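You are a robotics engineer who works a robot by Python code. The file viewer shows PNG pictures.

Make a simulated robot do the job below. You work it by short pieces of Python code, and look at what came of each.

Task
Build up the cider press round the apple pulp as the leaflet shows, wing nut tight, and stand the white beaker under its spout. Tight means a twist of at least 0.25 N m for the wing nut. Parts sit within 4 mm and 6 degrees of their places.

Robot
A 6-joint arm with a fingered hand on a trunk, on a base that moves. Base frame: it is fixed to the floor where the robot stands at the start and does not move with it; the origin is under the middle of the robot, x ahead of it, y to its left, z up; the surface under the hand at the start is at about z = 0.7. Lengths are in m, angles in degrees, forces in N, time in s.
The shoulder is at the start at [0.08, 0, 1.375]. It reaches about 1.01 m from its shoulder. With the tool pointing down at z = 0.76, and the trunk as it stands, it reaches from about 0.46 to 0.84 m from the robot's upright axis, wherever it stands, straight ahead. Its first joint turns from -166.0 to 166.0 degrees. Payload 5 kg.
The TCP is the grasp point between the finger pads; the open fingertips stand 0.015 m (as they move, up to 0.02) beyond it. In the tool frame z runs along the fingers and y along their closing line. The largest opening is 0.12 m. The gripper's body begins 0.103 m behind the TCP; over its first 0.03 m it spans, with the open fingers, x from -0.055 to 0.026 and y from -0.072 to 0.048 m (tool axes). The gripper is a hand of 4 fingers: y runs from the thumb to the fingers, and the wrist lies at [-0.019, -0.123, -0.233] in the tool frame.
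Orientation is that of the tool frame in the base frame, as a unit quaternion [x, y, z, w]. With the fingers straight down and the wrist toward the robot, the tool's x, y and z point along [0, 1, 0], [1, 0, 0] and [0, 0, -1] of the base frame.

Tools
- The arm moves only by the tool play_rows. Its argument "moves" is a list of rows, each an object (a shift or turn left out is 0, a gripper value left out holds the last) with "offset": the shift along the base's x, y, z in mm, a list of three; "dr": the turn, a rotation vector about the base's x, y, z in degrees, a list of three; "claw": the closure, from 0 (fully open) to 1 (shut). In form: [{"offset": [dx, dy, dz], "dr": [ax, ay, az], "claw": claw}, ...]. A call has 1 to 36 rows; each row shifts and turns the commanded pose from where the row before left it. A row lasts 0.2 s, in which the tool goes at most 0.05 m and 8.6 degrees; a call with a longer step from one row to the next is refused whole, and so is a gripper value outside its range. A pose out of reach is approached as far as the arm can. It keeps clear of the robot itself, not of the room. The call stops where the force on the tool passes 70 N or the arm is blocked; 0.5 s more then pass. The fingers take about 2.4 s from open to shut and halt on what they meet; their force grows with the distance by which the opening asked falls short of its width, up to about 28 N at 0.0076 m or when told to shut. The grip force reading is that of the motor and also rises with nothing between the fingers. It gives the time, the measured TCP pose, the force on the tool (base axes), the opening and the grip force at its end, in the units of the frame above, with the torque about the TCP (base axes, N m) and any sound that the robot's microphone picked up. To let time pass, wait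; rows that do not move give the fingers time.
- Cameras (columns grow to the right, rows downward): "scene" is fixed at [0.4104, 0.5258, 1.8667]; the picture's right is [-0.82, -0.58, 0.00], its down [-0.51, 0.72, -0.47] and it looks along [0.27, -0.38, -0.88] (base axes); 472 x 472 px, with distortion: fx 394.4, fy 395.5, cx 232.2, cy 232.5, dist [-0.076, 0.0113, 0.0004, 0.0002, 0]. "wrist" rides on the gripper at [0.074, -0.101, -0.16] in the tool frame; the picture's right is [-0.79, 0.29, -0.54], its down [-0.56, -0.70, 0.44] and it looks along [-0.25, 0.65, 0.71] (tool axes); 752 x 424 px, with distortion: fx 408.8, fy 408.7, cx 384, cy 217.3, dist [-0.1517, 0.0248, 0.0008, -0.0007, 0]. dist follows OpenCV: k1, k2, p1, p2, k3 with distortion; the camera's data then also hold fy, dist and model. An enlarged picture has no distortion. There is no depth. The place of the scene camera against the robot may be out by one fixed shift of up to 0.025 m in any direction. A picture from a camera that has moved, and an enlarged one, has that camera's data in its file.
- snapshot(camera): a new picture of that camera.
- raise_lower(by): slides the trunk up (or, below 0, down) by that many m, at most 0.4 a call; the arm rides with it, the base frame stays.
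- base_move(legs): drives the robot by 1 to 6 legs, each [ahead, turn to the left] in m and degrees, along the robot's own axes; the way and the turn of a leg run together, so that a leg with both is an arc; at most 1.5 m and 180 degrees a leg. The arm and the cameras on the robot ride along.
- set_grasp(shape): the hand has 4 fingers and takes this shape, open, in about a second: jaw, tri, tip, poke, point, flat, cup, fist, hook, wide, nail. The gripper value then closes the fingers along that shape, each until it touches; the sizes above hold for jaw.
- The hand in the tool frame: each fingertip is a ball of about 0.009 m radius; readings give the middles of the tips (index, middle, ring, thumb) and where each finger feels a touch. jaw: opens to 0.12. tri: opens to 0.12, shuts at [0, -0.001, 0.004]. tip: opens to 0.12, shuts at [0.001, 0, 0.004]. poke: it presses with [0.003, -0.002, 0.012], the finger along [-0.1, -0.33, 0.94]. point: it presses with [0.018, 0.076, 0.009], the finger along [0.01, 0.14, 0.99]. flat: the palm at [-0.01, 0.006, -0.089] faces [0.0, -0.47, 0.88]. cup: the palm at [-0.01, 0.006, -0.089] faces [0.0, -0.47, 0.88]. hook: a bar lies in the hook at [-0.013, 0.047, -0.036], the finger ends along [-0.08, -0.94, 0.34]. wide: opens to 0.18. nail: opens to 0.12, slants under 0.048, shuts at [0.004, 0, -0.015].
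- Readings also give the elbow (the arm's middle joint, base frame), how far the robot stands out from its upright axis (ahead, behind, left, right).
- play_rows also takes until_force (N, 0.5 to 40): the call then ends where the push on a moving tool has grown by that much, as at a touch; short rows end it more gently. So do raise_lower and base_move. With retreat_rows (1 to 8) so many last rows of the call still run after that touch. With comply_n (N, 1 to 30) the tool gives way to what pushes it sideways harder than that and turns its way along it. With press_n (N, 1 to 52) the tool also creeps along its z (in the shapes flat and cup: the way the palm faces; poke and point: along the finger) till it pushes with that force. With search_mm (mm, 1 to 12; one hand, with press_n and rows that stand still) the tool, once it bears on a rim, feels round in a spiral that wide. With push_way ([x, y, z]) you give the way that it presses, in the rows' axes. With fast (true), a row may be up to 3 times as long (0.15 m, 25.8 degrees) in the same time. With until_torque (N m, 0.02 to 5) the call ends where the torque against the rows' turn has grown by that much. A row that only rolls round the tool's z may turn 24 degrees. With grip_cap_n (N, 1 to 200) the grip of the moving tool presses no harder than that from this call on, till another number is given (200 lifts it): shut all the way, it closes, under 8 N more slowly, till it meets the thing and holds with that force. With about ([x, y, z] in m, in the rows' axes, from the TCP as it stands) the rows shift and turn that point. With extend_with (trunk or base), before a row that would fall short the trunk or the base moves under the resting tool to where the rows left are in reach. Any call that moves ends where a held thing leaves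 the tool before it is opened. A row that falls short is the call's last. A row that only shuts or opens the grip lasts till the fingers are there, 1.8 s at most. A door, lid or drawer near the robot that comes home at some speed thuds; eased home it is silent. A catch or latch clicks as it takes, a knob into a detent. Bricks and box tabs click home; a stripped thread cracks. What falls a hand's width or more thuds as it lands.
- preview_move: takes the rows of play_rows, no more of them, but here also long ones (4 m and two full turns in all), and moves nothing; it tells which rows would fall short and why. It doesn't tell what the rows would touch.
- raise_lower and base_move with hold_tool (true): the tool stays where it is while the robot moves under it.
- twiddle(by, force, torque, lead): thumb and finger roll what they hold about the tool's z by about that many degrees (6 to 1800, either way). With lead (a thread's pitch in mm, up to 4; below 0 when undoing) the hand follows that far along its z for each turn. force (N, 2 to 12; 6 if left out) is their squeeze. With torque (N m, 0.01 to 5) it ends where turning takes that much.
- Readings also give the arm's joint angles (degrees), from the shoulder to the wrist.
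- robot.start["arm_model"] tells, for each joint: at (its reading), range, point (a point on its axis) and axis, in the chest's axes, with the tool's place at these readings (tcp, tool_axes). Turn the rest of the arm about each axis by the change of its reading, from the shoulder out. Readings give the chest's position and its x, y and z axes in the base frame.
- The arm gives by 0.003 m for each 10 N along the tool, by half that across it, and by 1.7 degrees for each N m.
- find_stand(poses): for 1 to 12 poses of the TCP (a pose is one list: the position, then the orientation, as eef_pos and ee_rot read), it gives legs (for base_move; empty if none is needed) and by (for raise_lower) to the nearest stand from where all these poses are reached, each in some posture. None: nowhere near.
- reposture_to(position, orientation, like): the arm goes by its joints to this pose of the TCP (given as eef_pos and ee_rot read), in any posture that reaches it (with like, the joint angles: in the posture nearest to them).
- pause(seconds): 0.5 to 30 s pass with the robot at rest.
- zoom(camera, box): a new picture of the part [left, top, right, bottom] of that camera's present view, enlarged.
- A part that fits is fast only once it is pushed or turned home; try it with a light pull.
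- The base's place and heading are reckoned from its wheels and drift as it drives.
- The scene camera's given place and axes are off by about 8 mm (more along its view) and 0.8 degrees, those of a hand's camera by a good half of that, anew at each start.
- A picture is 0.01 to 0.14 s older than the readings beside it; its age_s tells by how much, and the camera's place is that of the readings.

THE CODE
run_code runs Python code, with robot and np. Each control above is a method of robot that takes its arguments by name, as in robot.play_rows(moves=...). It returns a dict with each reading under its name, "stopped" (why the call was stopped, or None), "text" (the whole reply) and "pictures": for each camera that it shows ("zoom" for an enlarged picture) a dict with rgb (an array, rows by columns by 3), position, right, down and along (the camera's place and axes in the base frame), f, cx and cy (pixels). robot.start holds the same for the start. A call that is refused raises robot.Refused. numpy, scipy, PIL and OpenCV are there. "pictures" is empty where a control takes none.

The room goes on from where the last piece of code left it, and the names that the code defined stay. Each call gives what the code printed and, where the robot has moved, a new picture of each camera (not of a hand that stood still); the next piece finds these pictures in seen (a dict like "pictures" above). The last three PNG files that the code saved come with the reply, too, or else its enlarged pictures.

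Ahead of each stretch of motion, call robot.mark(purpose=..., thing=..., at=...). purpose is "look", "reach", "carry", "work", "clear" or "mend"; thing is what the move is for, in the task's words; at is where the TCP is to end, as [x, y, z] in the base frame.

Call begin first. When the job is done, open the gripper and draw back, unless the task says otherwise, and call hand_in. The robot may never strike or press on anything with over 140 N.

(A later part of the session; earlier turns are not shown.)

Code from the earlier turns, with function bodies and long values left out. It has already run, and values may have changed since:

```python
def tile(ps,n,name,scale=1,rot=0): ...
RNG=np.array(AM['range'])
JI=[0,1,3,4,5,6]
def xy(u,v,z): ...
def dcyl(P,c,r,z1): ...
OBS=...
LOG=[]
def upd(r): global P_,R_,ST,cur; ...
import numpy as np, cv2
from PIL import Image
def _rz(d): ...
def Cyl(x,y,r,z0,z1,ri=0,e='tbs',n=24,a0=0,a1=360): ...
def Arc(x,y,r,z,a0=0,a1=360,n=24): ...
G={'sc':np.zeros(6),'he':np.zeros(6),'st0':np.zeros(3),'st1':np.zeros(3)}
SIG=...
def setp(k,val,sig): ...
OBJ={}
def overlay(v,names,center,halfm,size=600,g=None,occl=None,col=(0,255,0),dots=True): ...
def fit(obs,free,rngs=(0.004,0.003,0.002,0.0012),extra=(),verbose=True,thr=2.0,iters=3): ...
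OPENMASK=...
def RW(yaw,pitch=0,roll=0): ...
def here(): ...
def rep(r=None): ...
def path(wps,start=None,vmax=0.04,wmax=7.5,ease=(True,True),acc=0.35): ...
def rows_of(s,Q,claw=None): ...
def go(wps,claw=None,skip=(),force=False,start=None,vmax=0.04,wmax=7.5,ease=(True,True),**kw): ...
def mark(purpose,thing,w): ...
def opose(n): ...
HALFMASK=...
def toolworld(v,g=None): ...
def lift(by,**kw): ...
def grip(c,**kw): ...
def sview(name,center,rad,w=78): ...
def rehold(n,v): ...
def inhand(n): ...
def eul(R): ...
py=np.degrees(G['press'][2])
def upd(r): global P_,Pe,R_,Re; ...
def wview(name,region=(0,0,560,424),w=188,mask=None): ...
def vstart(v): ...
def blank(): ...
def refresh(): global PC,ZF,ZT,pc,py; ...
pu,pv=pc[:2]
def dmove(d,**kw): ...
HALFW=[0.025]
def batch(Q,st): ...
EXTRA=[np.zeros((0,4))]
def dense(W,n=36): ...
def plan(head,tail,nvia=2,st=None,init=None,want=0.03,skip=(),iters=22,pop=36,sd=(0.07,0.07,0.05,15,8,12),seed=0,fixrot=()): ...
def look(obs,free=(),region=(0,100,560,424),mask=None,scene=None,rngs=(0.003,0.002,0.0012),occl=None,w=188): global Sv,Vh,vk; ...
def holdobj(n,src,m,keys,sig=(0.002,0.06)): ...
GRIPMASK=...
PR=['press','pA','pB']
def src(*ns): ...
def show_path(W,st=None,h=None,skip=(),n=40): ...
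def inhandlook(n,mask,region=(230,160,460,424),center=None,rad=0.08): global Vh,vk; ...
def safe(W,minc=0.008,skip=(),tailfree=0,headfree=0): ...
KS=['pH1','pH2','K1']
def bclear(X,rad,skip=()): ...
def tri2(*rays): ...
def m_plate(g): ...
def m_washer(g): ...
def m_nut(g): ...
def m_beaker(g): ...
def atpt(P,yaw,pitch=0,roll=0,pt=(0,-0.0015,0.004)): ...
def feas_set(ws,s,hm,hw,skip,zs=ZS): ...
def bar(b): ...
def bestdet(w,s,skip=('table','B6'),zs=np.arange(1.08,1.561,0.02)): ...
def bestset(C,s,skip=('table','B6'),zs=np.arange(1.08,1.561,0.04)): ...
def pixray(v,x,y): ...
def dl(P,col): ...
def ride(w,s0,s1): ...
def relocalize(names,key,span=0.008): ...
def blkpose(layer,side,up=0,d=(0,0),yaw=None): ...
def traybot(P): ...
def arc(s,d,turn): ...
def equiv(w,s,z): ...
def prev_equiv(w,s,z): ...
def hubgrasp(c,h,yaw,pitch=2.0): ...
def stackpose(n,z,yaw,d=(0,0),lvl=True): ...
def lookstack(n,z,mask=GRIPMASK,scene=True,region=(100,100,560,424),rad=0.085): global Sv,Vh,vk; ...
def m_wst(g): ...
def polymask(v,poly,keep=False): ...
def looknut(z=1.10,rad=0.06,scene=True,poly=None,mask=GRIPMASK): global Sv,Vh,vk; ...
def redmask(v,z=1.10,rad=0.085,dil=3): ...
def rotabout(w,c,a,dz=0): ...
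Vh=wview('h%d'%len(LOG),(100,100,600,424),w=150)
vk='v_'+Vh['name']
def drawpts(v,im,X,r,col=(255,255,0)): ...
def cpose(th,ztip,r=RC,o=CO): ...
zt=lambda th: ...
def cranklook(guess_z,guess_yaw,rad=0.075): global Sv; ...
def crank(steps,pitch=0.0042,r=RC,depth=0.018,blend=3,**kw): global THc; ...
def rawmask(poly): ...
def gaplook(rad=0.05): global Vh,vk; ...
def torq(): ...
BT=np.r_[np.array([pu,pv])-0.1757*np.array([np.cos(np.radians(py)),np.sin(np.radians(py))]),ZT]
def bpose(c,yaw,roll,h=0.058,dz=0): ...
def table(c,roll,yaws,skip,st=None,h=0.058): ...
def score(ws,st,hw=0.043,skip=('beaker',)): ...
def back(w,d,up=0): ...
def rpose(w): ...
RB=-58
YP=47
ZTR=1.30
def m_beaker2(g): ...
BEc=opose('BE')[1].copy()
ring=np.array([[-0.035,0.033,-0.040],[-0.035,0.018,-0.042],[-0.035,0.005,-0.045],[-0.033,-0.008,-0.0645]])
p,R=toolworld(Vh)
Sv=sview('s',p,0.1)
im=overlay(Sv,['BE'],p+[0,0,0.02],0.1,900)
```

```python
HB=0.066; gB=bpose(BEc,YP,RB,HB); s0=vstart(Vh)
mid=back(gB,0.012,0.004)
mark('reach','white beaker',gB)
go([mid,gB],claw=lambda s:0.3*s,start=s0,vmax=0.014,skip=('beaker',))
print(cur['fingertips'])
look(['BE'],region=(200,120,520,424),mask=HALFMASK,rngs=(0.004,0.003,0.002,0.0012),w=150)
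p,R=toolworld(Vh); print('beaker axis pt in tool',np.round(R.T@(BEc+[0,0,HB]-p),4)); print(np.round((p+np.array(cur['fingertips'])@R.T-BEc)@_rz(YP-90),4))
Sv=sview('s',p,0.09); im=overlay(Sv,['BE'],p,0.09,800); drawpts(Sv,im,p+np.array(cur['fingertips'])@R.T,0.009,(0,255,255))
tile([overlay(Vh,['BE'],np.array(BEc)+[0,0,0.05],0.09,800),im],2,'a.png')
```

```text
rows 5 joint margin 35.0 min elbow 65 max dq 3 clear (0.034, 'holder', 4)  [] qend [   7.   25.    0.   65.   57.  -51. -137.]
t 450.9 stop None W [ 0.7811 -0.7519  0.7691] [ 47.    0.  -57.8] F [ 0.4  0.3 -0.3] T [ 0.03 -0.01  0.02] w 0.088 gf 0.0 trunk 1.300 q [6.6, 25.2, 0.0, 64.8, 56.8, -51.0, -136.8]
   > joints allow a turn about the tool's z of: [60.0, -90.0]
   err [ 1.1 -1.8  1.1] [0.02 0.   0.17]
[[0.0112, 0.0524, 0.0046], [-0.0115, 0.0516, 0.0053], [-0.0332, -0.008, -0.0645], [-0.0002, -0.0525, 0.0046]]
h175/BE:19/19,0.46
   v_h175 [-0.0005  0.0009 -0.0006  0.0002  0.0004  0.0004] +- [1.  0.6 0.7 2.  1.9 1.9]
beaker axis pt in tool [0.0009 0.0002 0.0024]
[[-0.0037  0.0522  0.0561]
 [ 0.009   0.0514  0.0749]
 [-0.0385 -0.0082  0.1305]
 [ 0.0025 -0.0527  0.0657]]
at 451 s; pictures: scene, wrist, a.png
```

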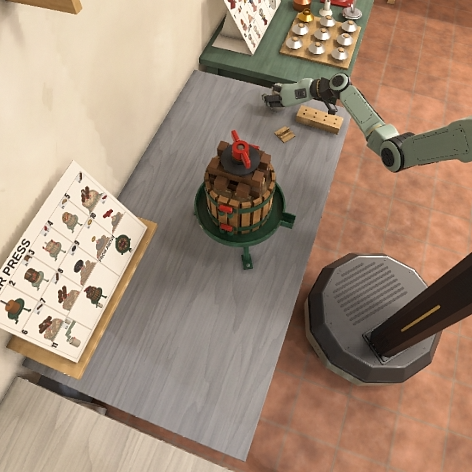

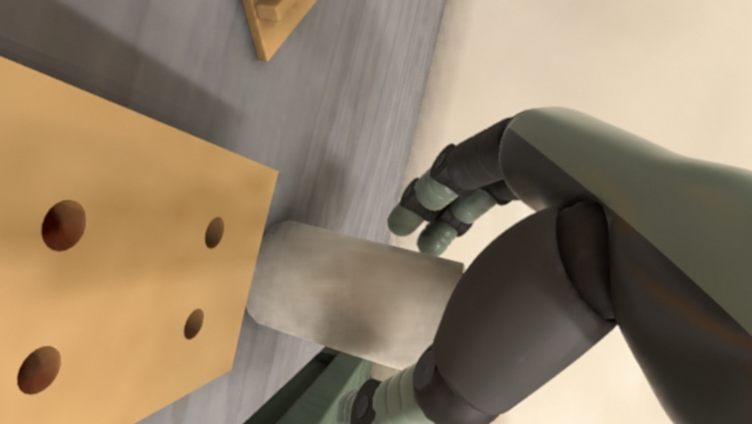

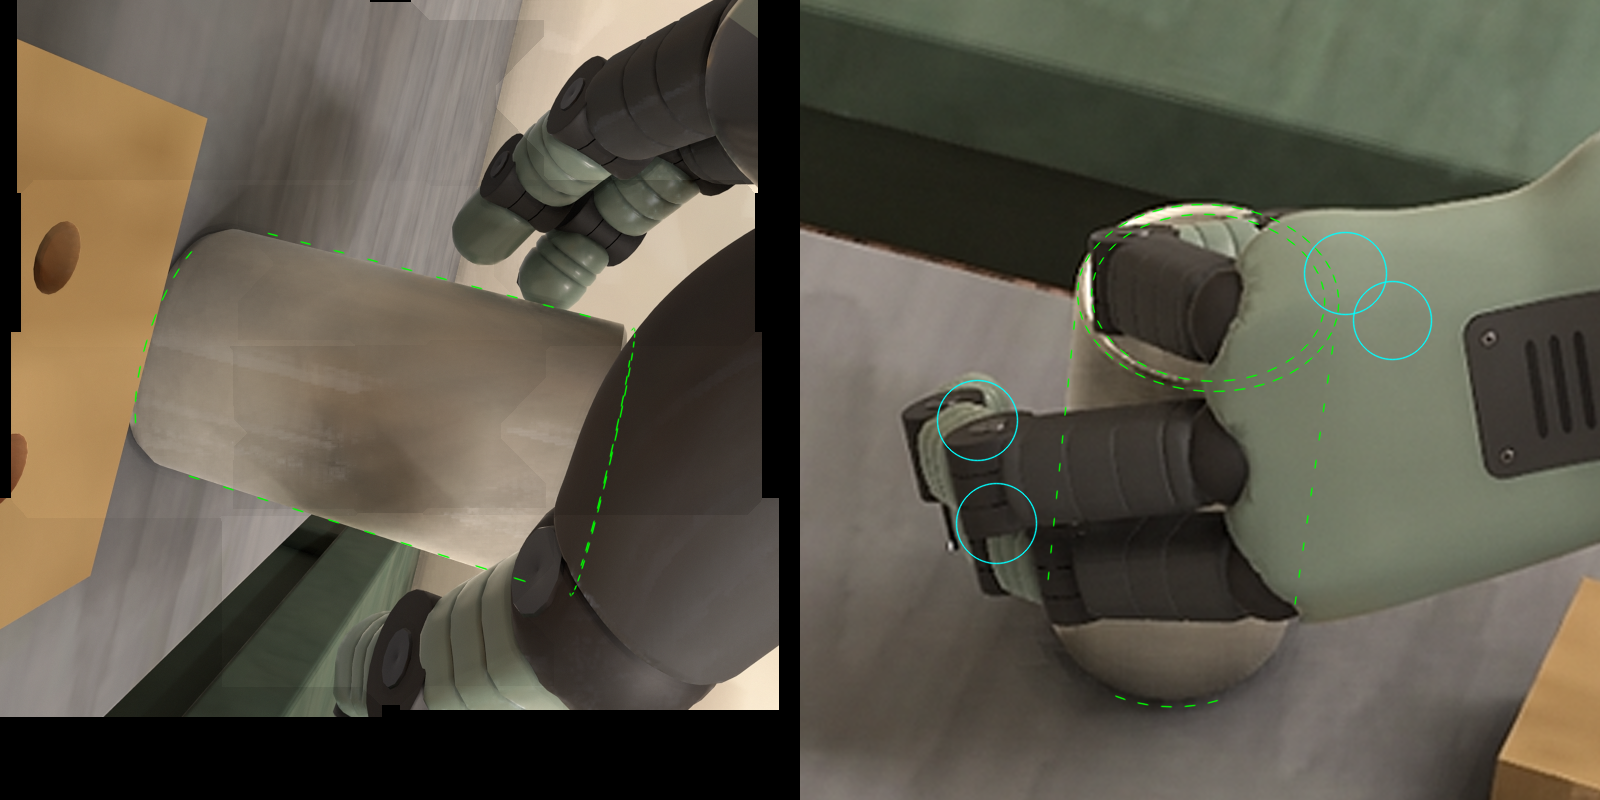

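```python
grip(0.64,grip_cap_n=10); print(cur['fingertips'])
# tapered beaker model
def m_cup(g):
    R,h,ri=g['bed']; rb=g['cub'][0]; L=[Cyl(0,0,R,h-0.001,h,n=40,e='t'),Arc(0,0,ri,h,n=32),Arc(0,0,rb,0.0005,n=32)]
    for a,b in ((0.004,0.027),(0.027,0.05),(0.05,0.073),(0.073,0.095)): L.append(Cyl(0,0,rb+(R-rb)*(a+b)/2/h,a,b,n=16,e='s'))
    return L
setp('cub',np.array([0.0268]),[0.002]); OBJ['BE']['m']=m_cup; OBJ['BE']['keys']=['BE','bed','cub','tab']
Vprev=Vh
look(['BE'],region=(200,120,520,424),mask=GRIPMASK,rngs=(0.004,0.003,0.002,0.0012),w=150)
p,R=toolworld(Vh); Sv=sview('s',p,0.09); im=overlay(Sv,['BE'],p,0.09,800); drawpts(Sv,im,p+np.array(cur['fingertips'])@R.T,0.009,(0,255,255))
tile([overlay(Vh,['BE'],np.array(BEc)+[0,0,0.05],0.09,800),im],2,'a.png')
```

```text
t 452.6 stop None W [ 0.781 -0.752  0.769] [ 47.   -0.  -57.8] F [-0.6  0.2 -1. ] T [-0.01 -0.02  0.  ] w 0.0509 gf 9.9 trunk 1.300 q [6.6, 25.2, 0.0, 64.8, 56.8, -50.9, -136.8]
   > mean force: [0.02, 0.22, -0.06]
   > touch: [[0.0115, 0.027, 0.0031], [-0.0118, 0.0242, 0.0035], -, [0.0001, -0.0293, 0.0037]]
   > joints allow a turn about the tool's z of: [60.0, -90.0]
[[0.011, 0.0338, 0.0038], [-0.0107, 0.0327, 0.0041], [-0.033, -0.0079, -0.072], [-0.0003, -0.0363, 0.0027]]
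h176/BE:29/33,0.75
   v_h176 [ 0.0011  0.0015 -0.0004  0.0002  0.0001  0.001 ] +- [1.  0.5 0.7 2.  1.9 1.9]
at 453 s; pictures: scene, wrist, a.png
```

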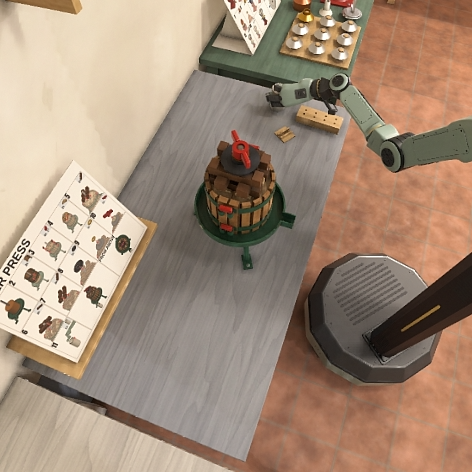

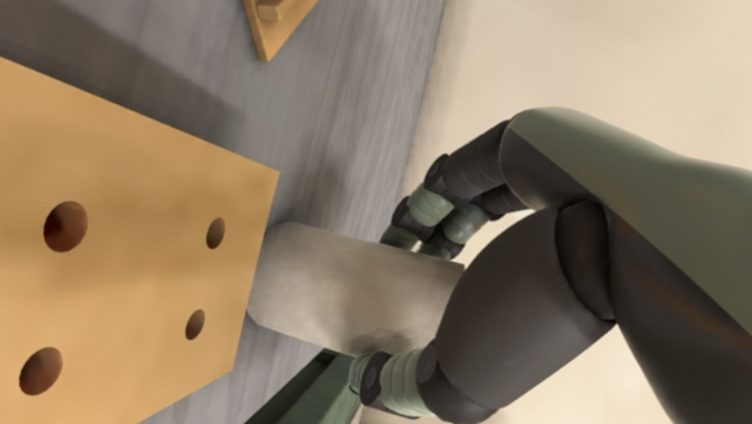

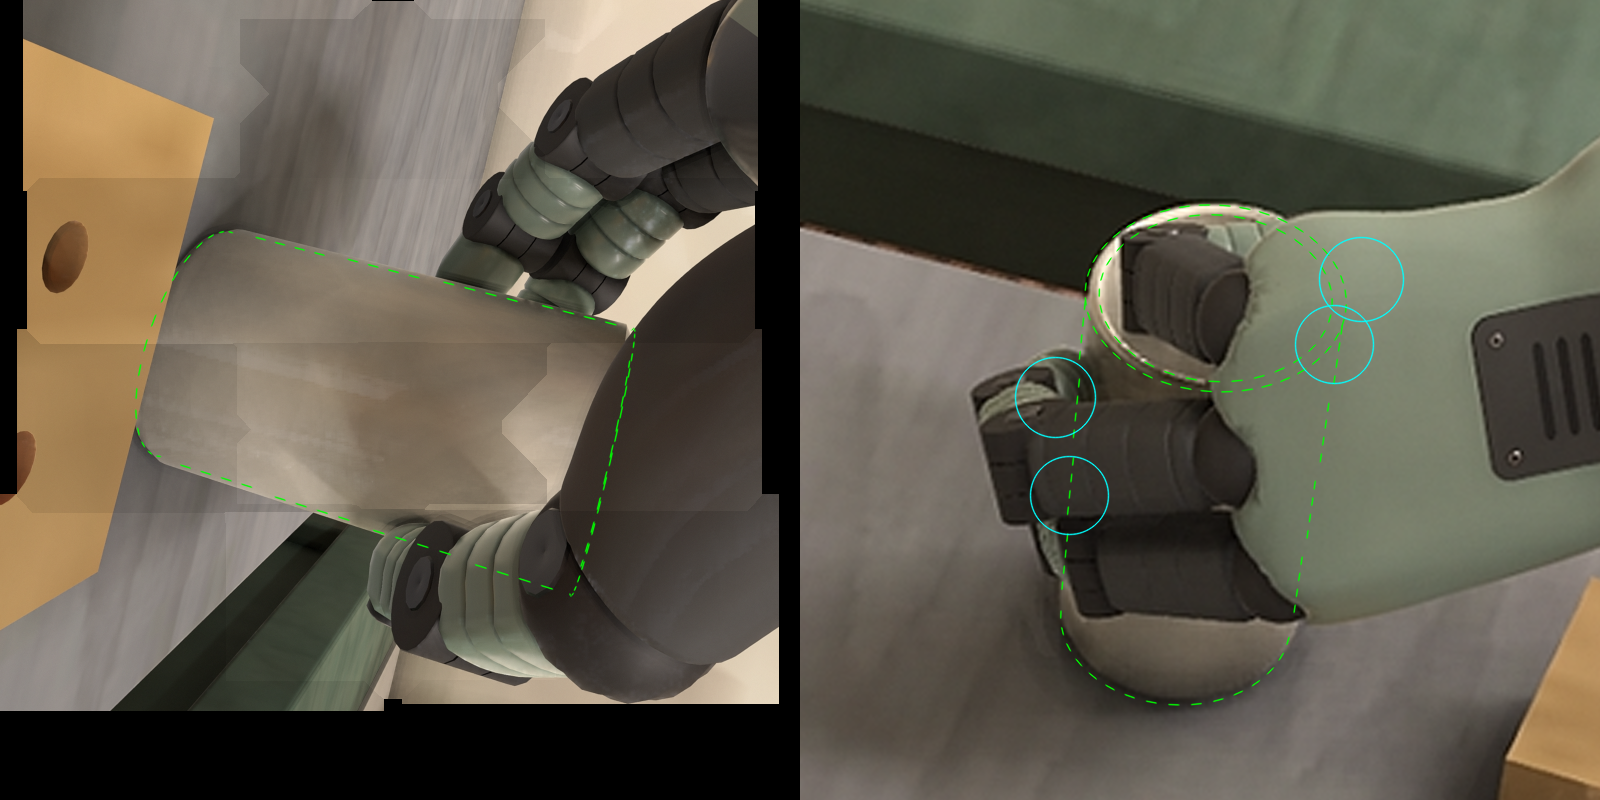

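```python
V173=None
G['cub'][0]=0.0275; SIG['bed']=np.array([0.001,0.002,0.001])
fit([(Vprev,'BE',['BE'])],['v_'+Vprev['name'],'cub'],rngs=(0.002,0.0012),verbose=2)
G[vk]=G['v_'+Vprev['name']].copy()
holdobj('hB','BE',m_cup,['bed','cub'],sig=(0.002,0.02))
inhandlook('hB',GRIPMASK,region=(200,120,520,424),center=BEc+[0,0,0.05],rad=0.09)
Rin,tin=inhand('hB'); print(np.round((np.array(cur['fingertips'])-tin)@Rin,4),np.hypot(*((np.array(cur['fingertips'])-tin)@Rin)[:,:2].T))
def cuppose(c,yaw,dz=0):
    Rin,tin=inhand('hB'); R=RW(yaw,0,RB); return np.r_[np.array(c)+[0,0,dz]-R@tin,yaw,0,RB]
print(cuppose(BT,130), bpose(BT,130,RB,HB))
OBSbeaker=OBS.pop('beaker'); HALFW[0]=0.036
ang=np.radians(np.arange(0,360,30)); ringp=np.concatenate([np.c_[0.026*np.cos(ang),0.026*np.sin(ang),np.full(12,z)] for z in (0.003,0.05,0.093)])
EXTRA[0]=np.c_[ringp@Rin.T+tin,np.full(len(ringp),0.003)]
h0=here(); l1=h0.copy(); l1[2]+=0.02
YT=130; wB=cuppose(BT,YT,0.008); p1=back(cuppose(BT,YT,0.012),0.0); p1[:3]+=[-0.017,-0.025,0]
W2=plan([h0,l1],[p1,wB],nvia=3,init=[[0.76,-0.70,0.82,55,0,RB],[0.66,-0.52,0.82,85,0,RB],[0.56,-0.32,0.80,120,0,RB]],fixrot=(4,5),want=0.03)
print(np.round(W2,3)); show_path(W2)
```

```text
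h175/BE:31/32,0.18
   v_h175 [-0.0001  0.001  -0.0011  0.0003  0.0006  0.0006] +- [1.1 0.5 0.6 2.  1.9 1.9]
   cub [0.0281] +- [0.3]
in hand [ 0.0563 -0.0001  0.037 ]
h176/hB:32/33,0.20
   hB [-0.0007 -0.0008 -0.0005  0.0013  0.0006 -0.0019] +- [ 0.4  0.7  1.2 18.1 15.9 15. ]
hB [-0.04  0.08 -0.09] [ 0.7813 -0.7537  0.7026]
[[ 0.0208  0.028   0.0552]
 [ 0.0287  0.0192  0.0734]
 [-0.0375  0.0252  0.1327]
 [-0.0233 -0.0267  0.0652]] [0.0349 0.0345 0.0452 0.0354]
[  0.5603  -0.1988   0.7668 130.       0.     -58.    ] [  0.5602  -0.2003   0.768  130.       0.     -58.    ]
cost 51.2 over 0.000 margin 4.0 q6max -51 clear mm [  3  43  74 100 114 123 120 115 110 110 105  97  86  74  60  40  17   9] table
[[  0.837  -0.722   0.855  55.319   0.    -58.   ]
 [  0.806  -0.629   0.909  70.018   0.    -58.   ]
 [  0.566  -0.368   0.838 101.425   0.    -58.   ]]
[[  0.781  -0.752   0.789  46.989  -0.011 -57.843]
 [  0.837  -0.722   0.855  55.319   0.    -58.   ]
 [  0.806  -0.629   0.909  70.018   0.    -58.   ]
 [  0.566  -0.368   0.838 101.425   0.    -58.   ]
 [  0.543  -0.224   0.779 130.      0.    -58.   ]
 [  0.56   -0.199   0.775 130.      0.    -58.   ]]
clear [  3  39  68  93 107 120 122 119 114 109 110 106  99  89  79  68  53  35  10   9] table min 3 margin 3.9 elb [ 65. 120.] q6 [-111.  -51.] over 0.0
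at 453 s; pictures: a.png
```

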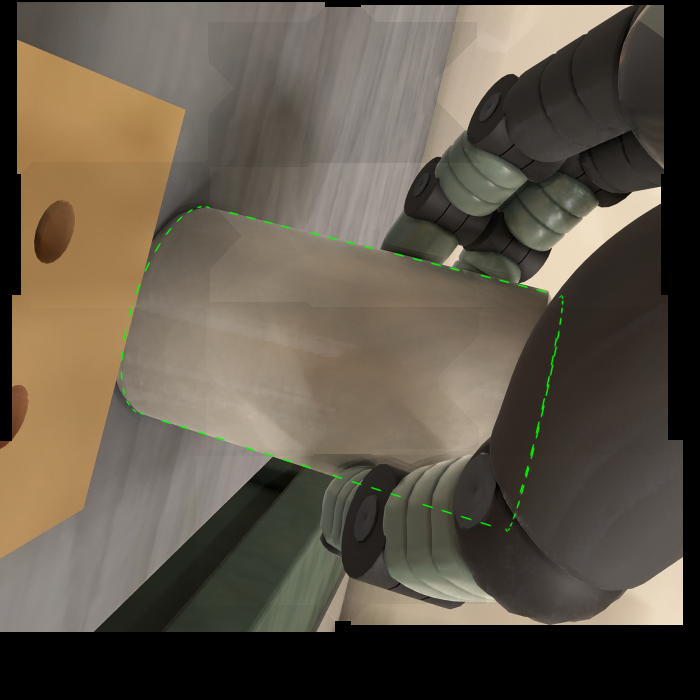

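```python
G['hB'][:]=0; G['hB'][1]=-0.0008
Rin,tin=inhand('hB'); EXTRA[0]=np.c_[ringp@Rin.T+tin,np.full(len(ringp),0.003)]
wB=cuppose(BT,YT,0.009); p1=cuppose(BT+[-0.008,-0.04,0],127,0.016)
def show2(W):
    Q=dense([here()]+list(W),40); q,ov,X,rad,_,_=batch(Q,ST); c,nm=bclear(X,rad); m=np.minimum(q[:,JI]-RNG[JI,0],RNG[JI,1]-q[:,JI])
    for k in range(0,40,3): print(np.round(Q[k,:4],3),np.round(q[k]),round(c[k]*1e3),nm[k],round(m[k].min()))
W2=[np.array([0.779,-0.748,0.792,48,0,RB]),np.array([0.745,-0.66,0.825,62,0,RB]),np.array([0.665,-0.50,0.825,90,0,RB]),np.array([0.575,-0.335,0.80,117,0,RB]),p1,wB]
show2(W2)
print(robot.preview_move(moves=rows_of(*path(W2)))['text'])
blank()
```

```text
[ 0.781 -0.752  0.769 46.989] [   7.   25.    0.   65.   57.  -51. -137.] 2 table 35
[ 0.774 -0.735  0.805 50.368] [   7.   23.    0.   74.   54.  -58. -132.] 38 table 40
[ 0.756 -0.686  0.822 57.861] [   7.   19.    0.   83.   56.  -67. -133.] 33 wstand 36
[ 0.736 -0.64   0.825 65.416] [   7.   16.    0.   88.   58.  -75. -135.] 36 wstand 32
[ 0.715 -0.596  0.825 73.069] [   7.   13.    0.   93.   61.  -82. -138.] 36 wstand 29
[ 0.692 -0.552  0.825 80.884] [   7.   10.    0.   96.   63.  -89. -141.] 36 wstand 26
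[ 0.67  -0.509  0.825 88.498] [   7.    8.    0.  100.   65.  -95. -143.] 56 wstand 20
[ 0.646 -0.466  0.823 95.853] [   6.    5.    0.  103.   67. -101. -145.] 56 table 14
[  0.62   -0.425   0.817 103.214] [   4.    2.    0.  105.   68. -106. -148.] 50 table 9
[  0.596  -0.383   0.809 110.21 ] [   2.   -1.    0.  107.   69. -109. -150.] 41 table 6
[  0.576  -0.339   0.801 116.45 ] [  -2.   -3.    0.  108.   68. -111. -152.] 33 table 4
[  0.562  -0.293   0.793 121.798] [  -7.   -6.    0.  110.   68. -111. -154.] 26 table 4
[  0.553  -0.246   0.785 126.379] [ -14.   -8.    0.  110.   67. -108. -154.] 4 spout 7
[  0.56   -0.199   0.777 130.   ] [ -22.   -8.    0.  109.   67. -103. -154.] 9 table 9
every row is in reach
fingertips at the last pose, as now bent (base frame): [[0.568, -0.033, 0.764], [0.576, -0.025, 0.783], [0.578, -0.091, 0.842], [0.627, -0.07, 0.775]]
at 453 s; pictures: scene, wrist, z.png
```

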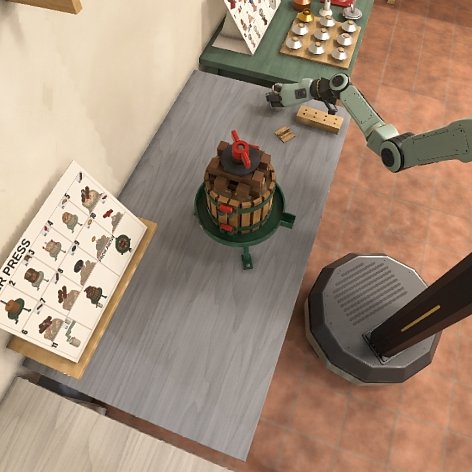

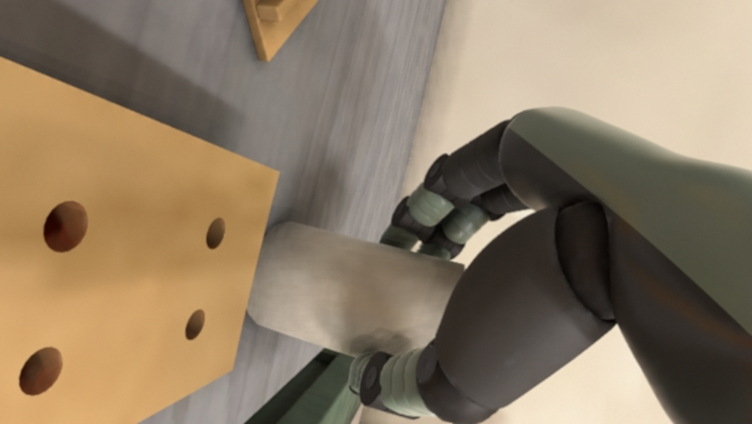

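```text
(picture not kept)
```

```python
wB=cuppose(BT,YT,0.008); p1=cuppose(BT+[-0.007,-0.045,0],124,0.011)
W2=[np.array([0.779,-0.748,0.792,48,0,RB]),np.array([0.745,-0.66,0.825,61,0,RB]),np.array([0.665,-0.50,0.822,86,0,RB]),np.array([0.578,-0.34,0.792,111,0,RB]),p1,wB]
show2(W2); safe(W2,0.005,headfree=3)
mark('carry','white beaker',cuppose(BT,YT))
go(W2,vmax=0.032,wmax=6,force=True)
def lookcup(rad=0.09,mask=GRIPMASK):
    global Vh,Sv,vk
    Vh=wview('h%d'%len(LOG),(100,0,620,424),w=160,mask=mask); rehold('hB',Vh); vk='v_'+Vh['name']; SIG[vk]=np.r_[[0.002]*3,[0.002]*3]; oc_=['hB']+PR+KS
    O=[(Vh,k,oc_) for k in ['hB']+PR]; fit(O,[vk,'hB'],rngs=(0.003,0.002,0.0012),verbose=2); R,t=opose('hB'); print('cup',eul(R),np.round((t-BT)*1e3,1))
    Sv=sview('s',BT+[0,0,0.06],0.1)
    tile([overlay(v,oc_,BT+[0,0,0.06],rad,800) for v in (Vh,Sv)],2,'a.png')
lookcup()
```

```text
[ 0.781 -0.752  0.769 46.989] [   7.   25.    0.   65.   57.  -51. -137.] 2 table 35
[ 0.774 -0.735  0.805 50.252] [   7.   23.    0.   74.   54.  -58. -132.] 38 table 40
[ 0.756 -0.686  0.822 57.189] [   7.   19.    0.   83.   55.  -66. -132.] 33 wstand 35
[ 0.736 -0.64   0.825 64.067] [   7.   15.    0.   89.   58.  -73. -134.] 36 wstand 32
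[ 0.715 -0.596  0.824 70.852] [   7.   12.    0.   94.   60.  -80. -136.] 35 wstand 28
[ 0.693 -0.552  0.824 77.742] [   7.    9.    0.   98.   62.  -86. -139.] 34 wstand 25
[ 0.67  -0.509  0.822 84.572] [   6.    6.    0.  102.   64.  -91. -141.] 54 wstand 22
[ 0.646 -0.467  0.819 91.262] [   5.    2.    0.  105.   66.  -96. -143.] 51 table 19
[ 0.621 -0.425  0.811 97.903] [   4.   -1.    0.  107.   67. -101. -146.] 43 table 14
[  0.597  -0.384   0.801 104.478] [   2.   -4.    0.  109.   67. -104. -149.] 33 table 11
[  0.578  -0.34    0.792 110.964] [  -2.   -6.    0.  110.   67. -106. -152.] 25 table 9
[  0.562  -0.294   0.785 117.292] [  -7.   -9.    0.  111.   67. -107. -154.] 17 table 8
[  0.553  -0.247   0.779 123.581] [ -14.  -10.    0.  111.   67. -106. -154.] 8 spout 7
[  0.56   -0.199   0.776 130.   ] [ -22.   -8.    0.  108.   67. -103. -154.] 8 table 9
clear [ 2 29 34 33 36 35 35 35 37 54 53 49 43 37 30 25 20 15  8  9] table min 2 margin 6.8 elb [ 65. 111.] q6 [-107.  -51.] over 0.0
rows 22 joint margin 6.9 min elbow 67 max dq 6 clear (0.012, 'spout', 21)  [] qend [ -22.   -8.    0.  108.   67. -103. -154.]
t 457.5 stop None W [ 0.5595 -0.1987  0.774 ] [129.9  -0.4 -58.1] F [ 0.   0.1 -2.1] T [ 0.01 -0.01 -0.01] w 0.0498 gf 10.2 trunk 1.300 q [-22.4, -8.2, 0.0, 108.6, 66.3, -102.9, -154.3]
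   > touch: [[0.011, 0.027, 0.004], [-0.0108, 0.0255, 0.0037], -, [-0.0007, -0.0291, 0.0044]]
   > joints allow a turn about the tool's z of: [50.0, -30.0]
   err [-0.8  0.2 -1.7] [-0.14 -0.39 -0.12]
h177/hB:31/33,0.16 h177/press:4/70,0.02
   v_h177 [ 0.      0.      0.0001  0.0001 -0.0001 -0.    ] +- [2.  1.9 0.8 1.9 2.  2. ]
   hB [ 0.0007 -0.0013  0.0001 -0.0005 -0.0044  0.0011] +- [ 0.3  0.7  1.2 18.2 16.5 15.2]
cup [82.84 -0.22 -0.61] [-0.1 -0.3  5.7]
at 457 s; pictures: scene, wrist, a.png
```

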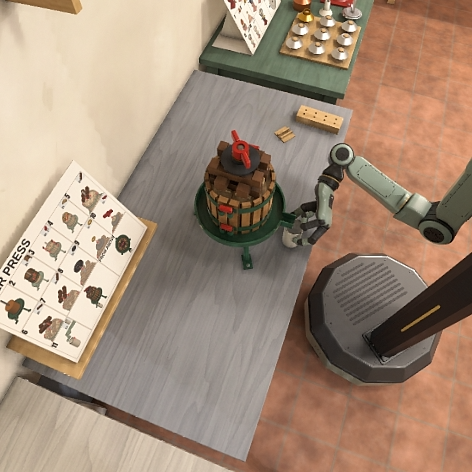

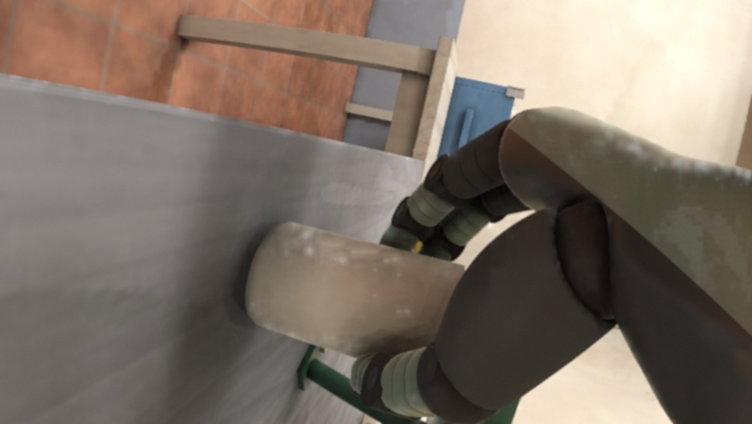

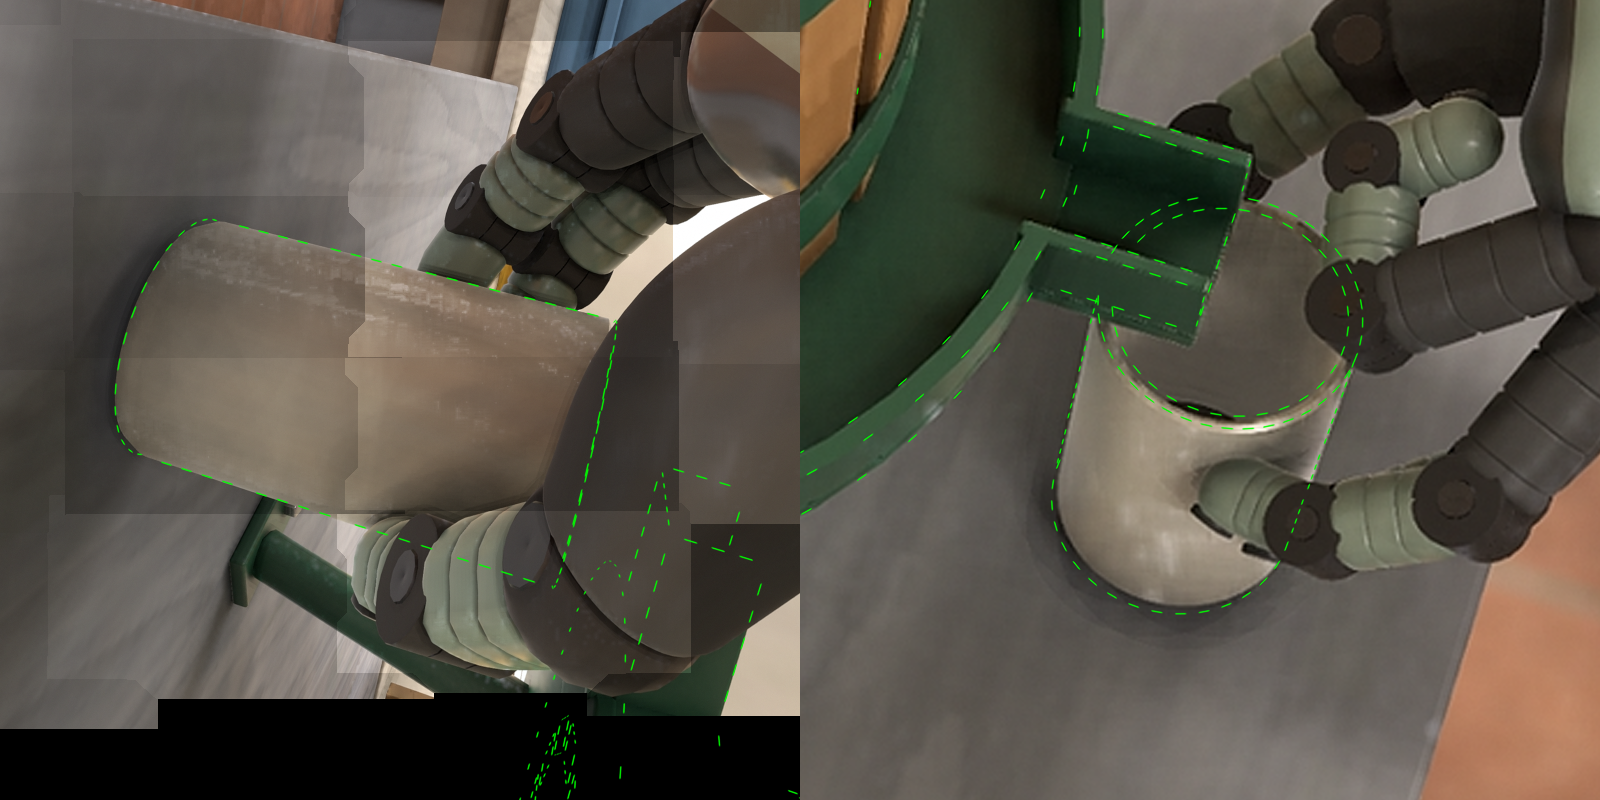

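```python
upd(robot.play_rows(moves=[dmove([0,0,-3.0]),dmove([0,0,-2.5])]+[dmove([0,0,-1.5])]*5,until_force=2.5)); rep()
lookcup()
```

```text
t 459.1 stop stopped in row 5: the force on the tool changed by as much as was asked; the commanded pose now lies on the row's line, as far along as the tool got W [ 0.5607 -0.1996  0.7683] [129.8  -0.3 -58.2] F [-0.6 -0.2 -0.1] T [0.02 0.   0.01] w 0.0498 gf 9.9 trunk 1.300 q [-22.3, -8.1, 0.0, 107.4, 66.2, -102.6, -155.3]
   > touch: [[0.0103, 0.0261, 0.0037], [-0.0113, 0.0254, 0.004], -, [-0.0009, -0.0285, 0.0045]]
   > joints allow a turn about the tool's z of: [60.0, -30.0]
   > stopped in row 5: the force on the tool changed by as much as was asked; the commanded pose now lies on the row's line, as far along as the tool got
h178/hB:33/33,0.17 h178/press:4/70,0.02
   v_h178 [ 0.     -0.      0.0001  0.     -0.     -0.    ] +- [2.  1.9 0.8 2.  2.  2. ]
   hB [ 0.0004 -0.0015 -0.0001  0.     -0.004   0.0004] +- [ 0.3  0.7  1.2 18.1 16.4 14.9]
cup [82.82 -0.29 -0.68] [ 1.2 -1.4  0.4]
at 459 s; pictures: scene, wrist, a.png
```

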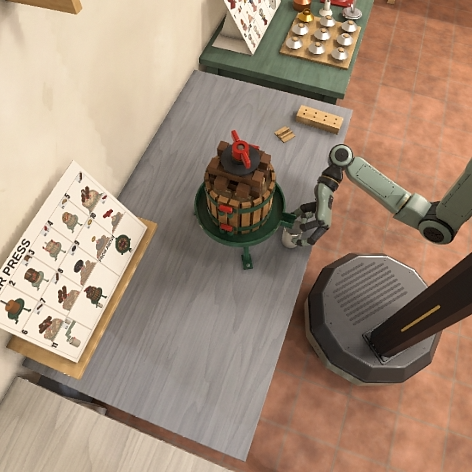

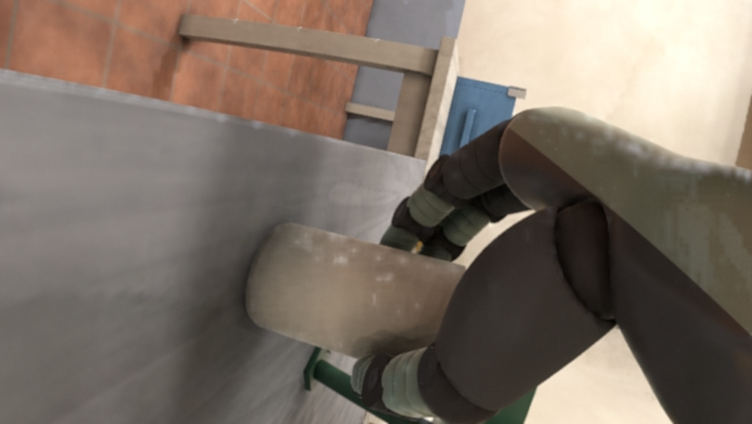

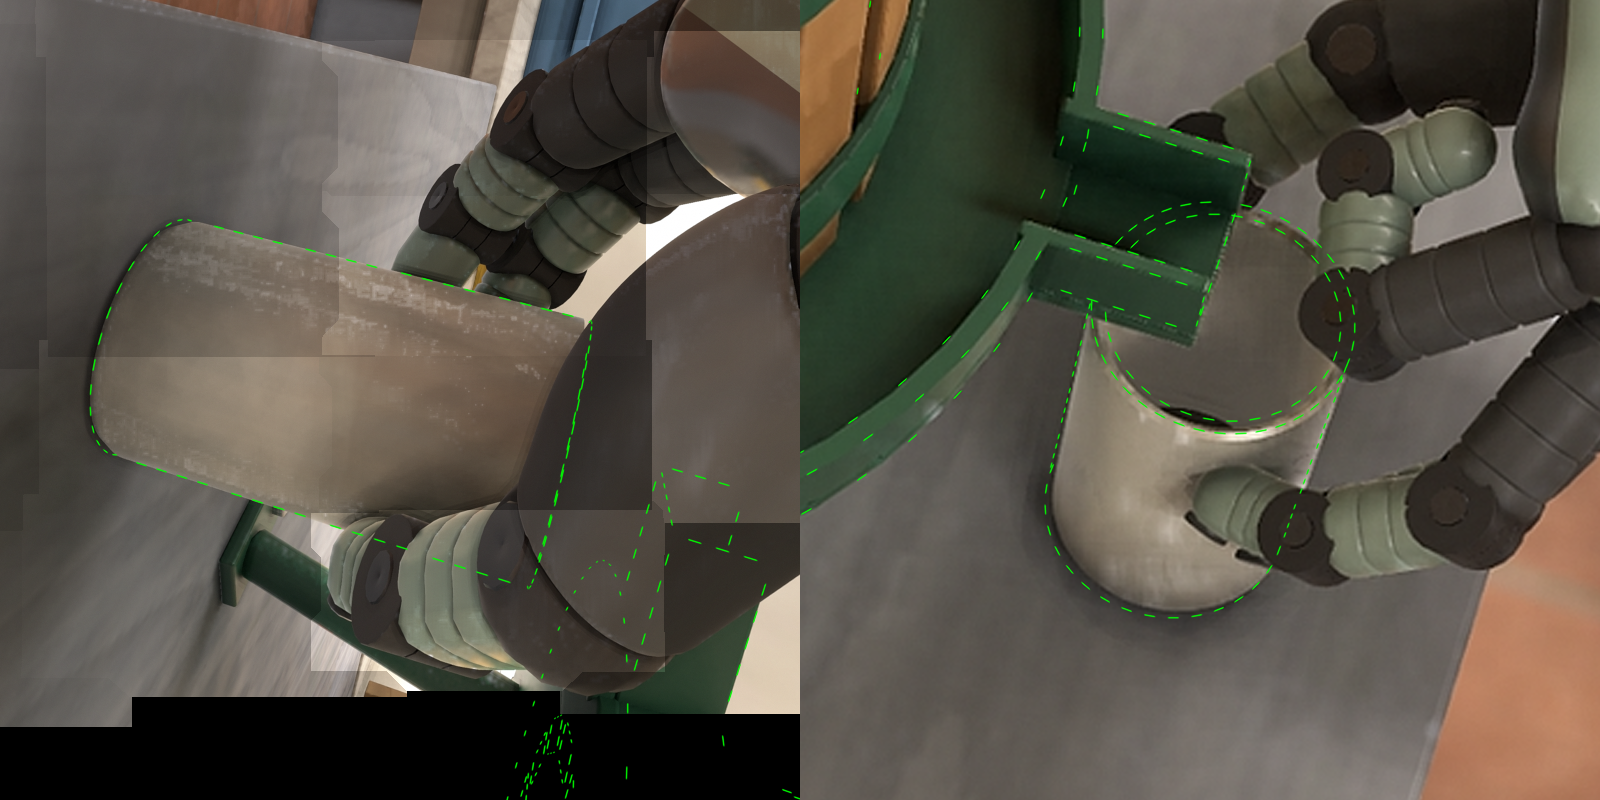

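```python
EXTRA[0]=EXTRA[0][:0]; cupc=opose('hB')[1].copy(); cupc[2]=ZT
OBS['beaker']=lambda P:dcyl(P,xy(*cupc[:2],0),0.029,0.797)
HALFW[0]=0.056
h0=here(); b1=back(h0,0.025,0.006); b2=back(h0,0.055,0.022); b2[:3]+=[0.004,-0.006,0]
end=np.array([0.505,-0.36,0.885,118,0,-52])
W3=[b1,b2,np.array([0.507,-0.29,0.83,125,0,-56]),end]
show2(W3); print(robot.preview_move(moves=rows_of(*path(W3)))['text'])
blank()
```

```text
[  0.561  -0.2     0.768 129.845] [ -22.   -8.    0.  107.   66. -103. -155.] 12 spout 8
[  0.548  -0.21    0.772 129.845] [ -20.   -9.    0.  109.   66. -105. -156.] 17 beaker 7
[  0.537  -0.221   0.777 129.845] [ -17.  -10.    0.  111.   67. -108. -156.] 25 beaker 6
[  0.527  -0.232   0.784 129.845] [ -14.  -11.    0.  112.   67. -111. -156.] 33 beaker 4
[  0.521  -0.244   0.793 129.788] [ -12.  -10.    0.  114.   68. -114. -156.] 38 beaker 1
[  0.515  -0.257   0.803 128.958] [  -9.  -10.    0.  115.   69. -116. -154.] 44 beaker -1
[  0.511  -0.269   0.813 127.502] [  -7.  -10.    0.  118.   69. -118. -152.] 51 beaker -3
[  0.508  -0.282   0.824 125.884] [  -5.  -10.    0.  119.   70. -119. -150.] 59 beaker -4
[  0.507  -0.295   0.834 124.523] [  -2.   -9.    0.  121.   71. -121. -148.] 68 beaker -6
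[  0.506  -0.308   0.844 123.247] [  -1.   -8.    0.  122.   72. -123. -145.] 78 beaker -8
[  0.506  -0.321   0.854 121.957] [   1.   -7.    0.  123.   73. -124. -143.] 89 beaker -9
[  0.505  -0.334   0.864 120.653] [   3.   -6.    0.  124.   74. -126. -140.] 102 beaker -11
[  0.505  -0.347   0.875 119.334] [   5.   -4.    0.  125.   75. -127. -137.] 112 spout -12
[  0.505  -0.36    0.885 118.   ] [   6.   -3.    0.  126.   76. -128. -134.] 122 spout -13
would fall short: row 4, 5, 6, 7, 8 (row 4: joint 5 at its end (1 is at the shoulder); short by 0.029 m and 2.0 degrees; the last pose is in reach with the trunk moved by 0.2 m; with extend_with the robot looks for a place from which the rows are in reach)
fingertips at the last pose, as now bent (base frame): [[0.558, -0.198, 0.874], [0.57, -0.189, 0.891], [0.557, -0.251, 0.959], [0.61, -0.245, 0.883]]
at 459 s; pictures: scene, wrist, z.png
```

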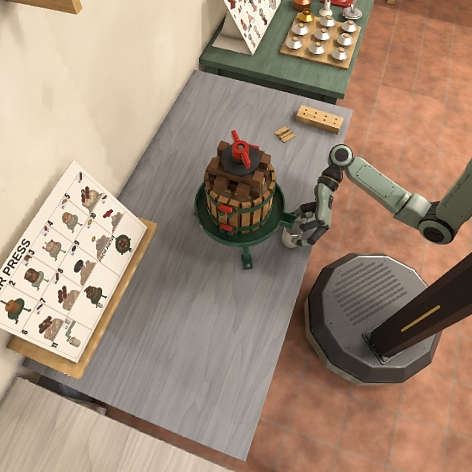

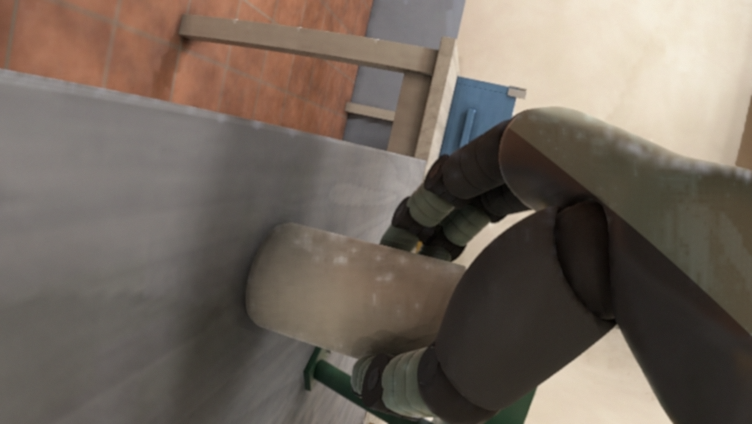

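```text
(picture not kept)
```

```python
b1=back(h0,0.022,0.004); b2=back(h0,0.048,0.009); b2[:3]+=[0.004,-0.008,0]; b2[3]-=2
W3=[b1,b2,np.array([0.527,-0.315,0.788,115,0,RB]),np.array([0.575,-0.46,0.835,90,0,-55])]
show2(W3); print(robot.preview_move(moves=rows_of(*path(W3)))['text'])
blank()
```

```text
[  0.561  -0.2     0.768 129.845] [ -22.   -8.    0.  107.   66. -103. -155.] 12 spout 8
[  0.544  -0.214   0.772 129.845] [ -19.  -10.    0.  109.   67. -106. -156.] 20 beaker 7
[  0.529  -0.232   0.776 128.548] [ -15.  -11.    0.  111.   67. -109. -157.] 30 beaker 5
[  0.527  -0.252   0.779 126.135] [ -11.  -11.    0.  112.   67. -110. -157.] 28 beaker 5
[  0.527  -0.274   0.782 122.453] [  -7.  -12.    0.  113.   67. -111. -157.] 30 beaker 4
[  0.527  -0.297   0.785 118.242] [  -2.  -12.    0.  114.   67. -111. -156.] 37 beaker 4
[  0.527  -0.319   0.789 114.364] [   1.  -12.    0.  114.   68. -111. -155.] 49 beaker 4
[  0.529  -0.34    0.793 110.786] [   4.  -12.    0.  115.   68. -111. -154.] 62 beaker 4
[  0.532  -0.361   0.799 107.235] [   7.  -11.    0.  115.   68. -111. -152.] 77 beaker 4
[  0.538  -0.381   0.804 103.715] [   9.  -10.    0.  116.   68. -110. -150.] 93 beaker 5
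[  0.545  -0.401   0.811 100.228] [  10.   -9.    0.  116.   68. -109. -148.] 100 table 6
[ 0.554 -0.421  0.818 96.778] [  11.   -7.    0.  116.   67. -108. -145.] 103 tray 7
[ 0.564 -0.441  0.826 93.367] [  12.   -6.    0.  116.   67. -106. -142.] 108 tray 9
[ 0.575 -0.46   0.835 90.   ] [  12.   -4.    0.  116.   66. -104. -139.] 113 tray 11
every row is in reach
fingertips at the last pose, as now bent (base frame): [[0.665, -0.268, 0.823], [0.679, -0.266, 0.842], [0.635, -0.316, 0.907], [0.688, -0.334, 0.834]]
at 459 s; pictures: scene, wrist, z.png
```

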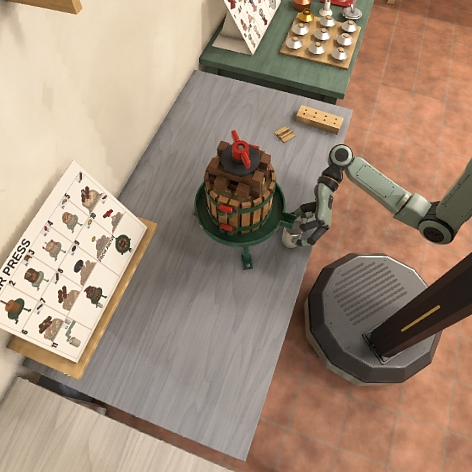

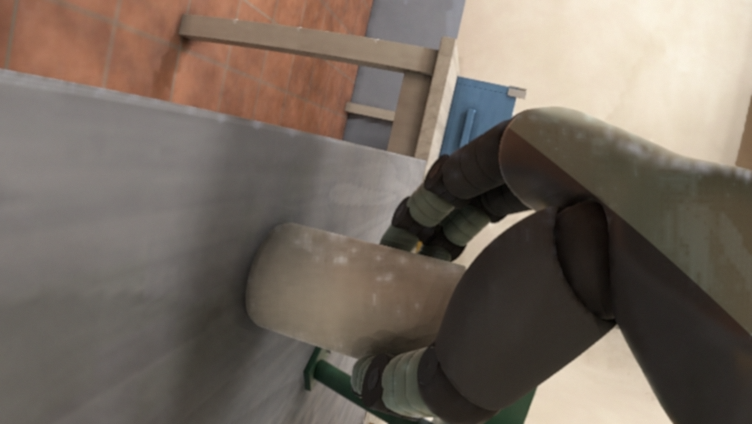

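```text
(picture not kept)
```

```python
mark('clear','white beaker',W3[-1])
grip(0.2); print(cur['fingertips'])
assert cur['grip_width']>0.085
go(W3,claw=lambda s:0.2*float(np.clip(1-(s-0.35)/0.4,0,1)),vmax=0.03,wmax=6,force=True)
G['BE'][:2]=cupc[:2]; SIG['BE']=np.array([0.01,0.01,0.0001])
Sv=sview('s',BT+[0,0,0.06],0.1); 
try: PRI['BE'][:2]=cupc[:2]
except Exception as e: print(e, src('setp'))
Image.fromarray(overlay(Sv,['BE','press'],BT+[0,0,0.06],0.09,900)).save('a.png')
```

```text
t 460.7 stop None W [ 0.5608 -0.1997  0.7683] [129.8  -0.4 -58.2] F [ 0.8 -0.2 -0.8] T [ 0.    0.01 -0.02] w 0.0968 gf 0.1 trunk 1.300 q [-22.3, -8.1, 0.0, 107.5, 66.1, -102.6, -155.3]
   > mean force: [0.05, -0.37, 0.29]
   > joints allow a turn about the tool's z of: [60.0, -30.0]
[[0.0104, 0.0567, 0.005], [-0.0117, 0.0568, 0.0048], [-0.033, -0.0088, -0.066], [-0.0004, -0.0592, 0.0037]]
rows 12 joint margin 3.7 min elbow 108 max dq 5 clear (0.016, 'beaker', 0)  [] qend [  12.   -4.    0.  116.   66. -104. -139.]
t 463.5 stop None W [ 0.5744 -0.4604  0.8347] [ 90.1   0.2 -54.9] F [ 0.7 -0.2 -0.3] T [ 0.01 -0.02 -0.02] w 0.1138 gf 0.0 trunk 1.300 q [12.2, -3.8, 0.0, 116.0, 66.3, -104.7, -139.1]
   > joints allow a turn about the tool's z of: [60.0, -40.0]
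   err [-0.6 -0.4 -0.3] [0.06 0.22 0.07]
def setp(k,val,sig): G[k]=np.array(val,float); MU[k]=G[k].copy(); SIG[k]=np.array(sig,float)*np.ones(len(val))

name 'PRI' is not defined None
at 464 s; pictures: scene, wrist, a.png
```

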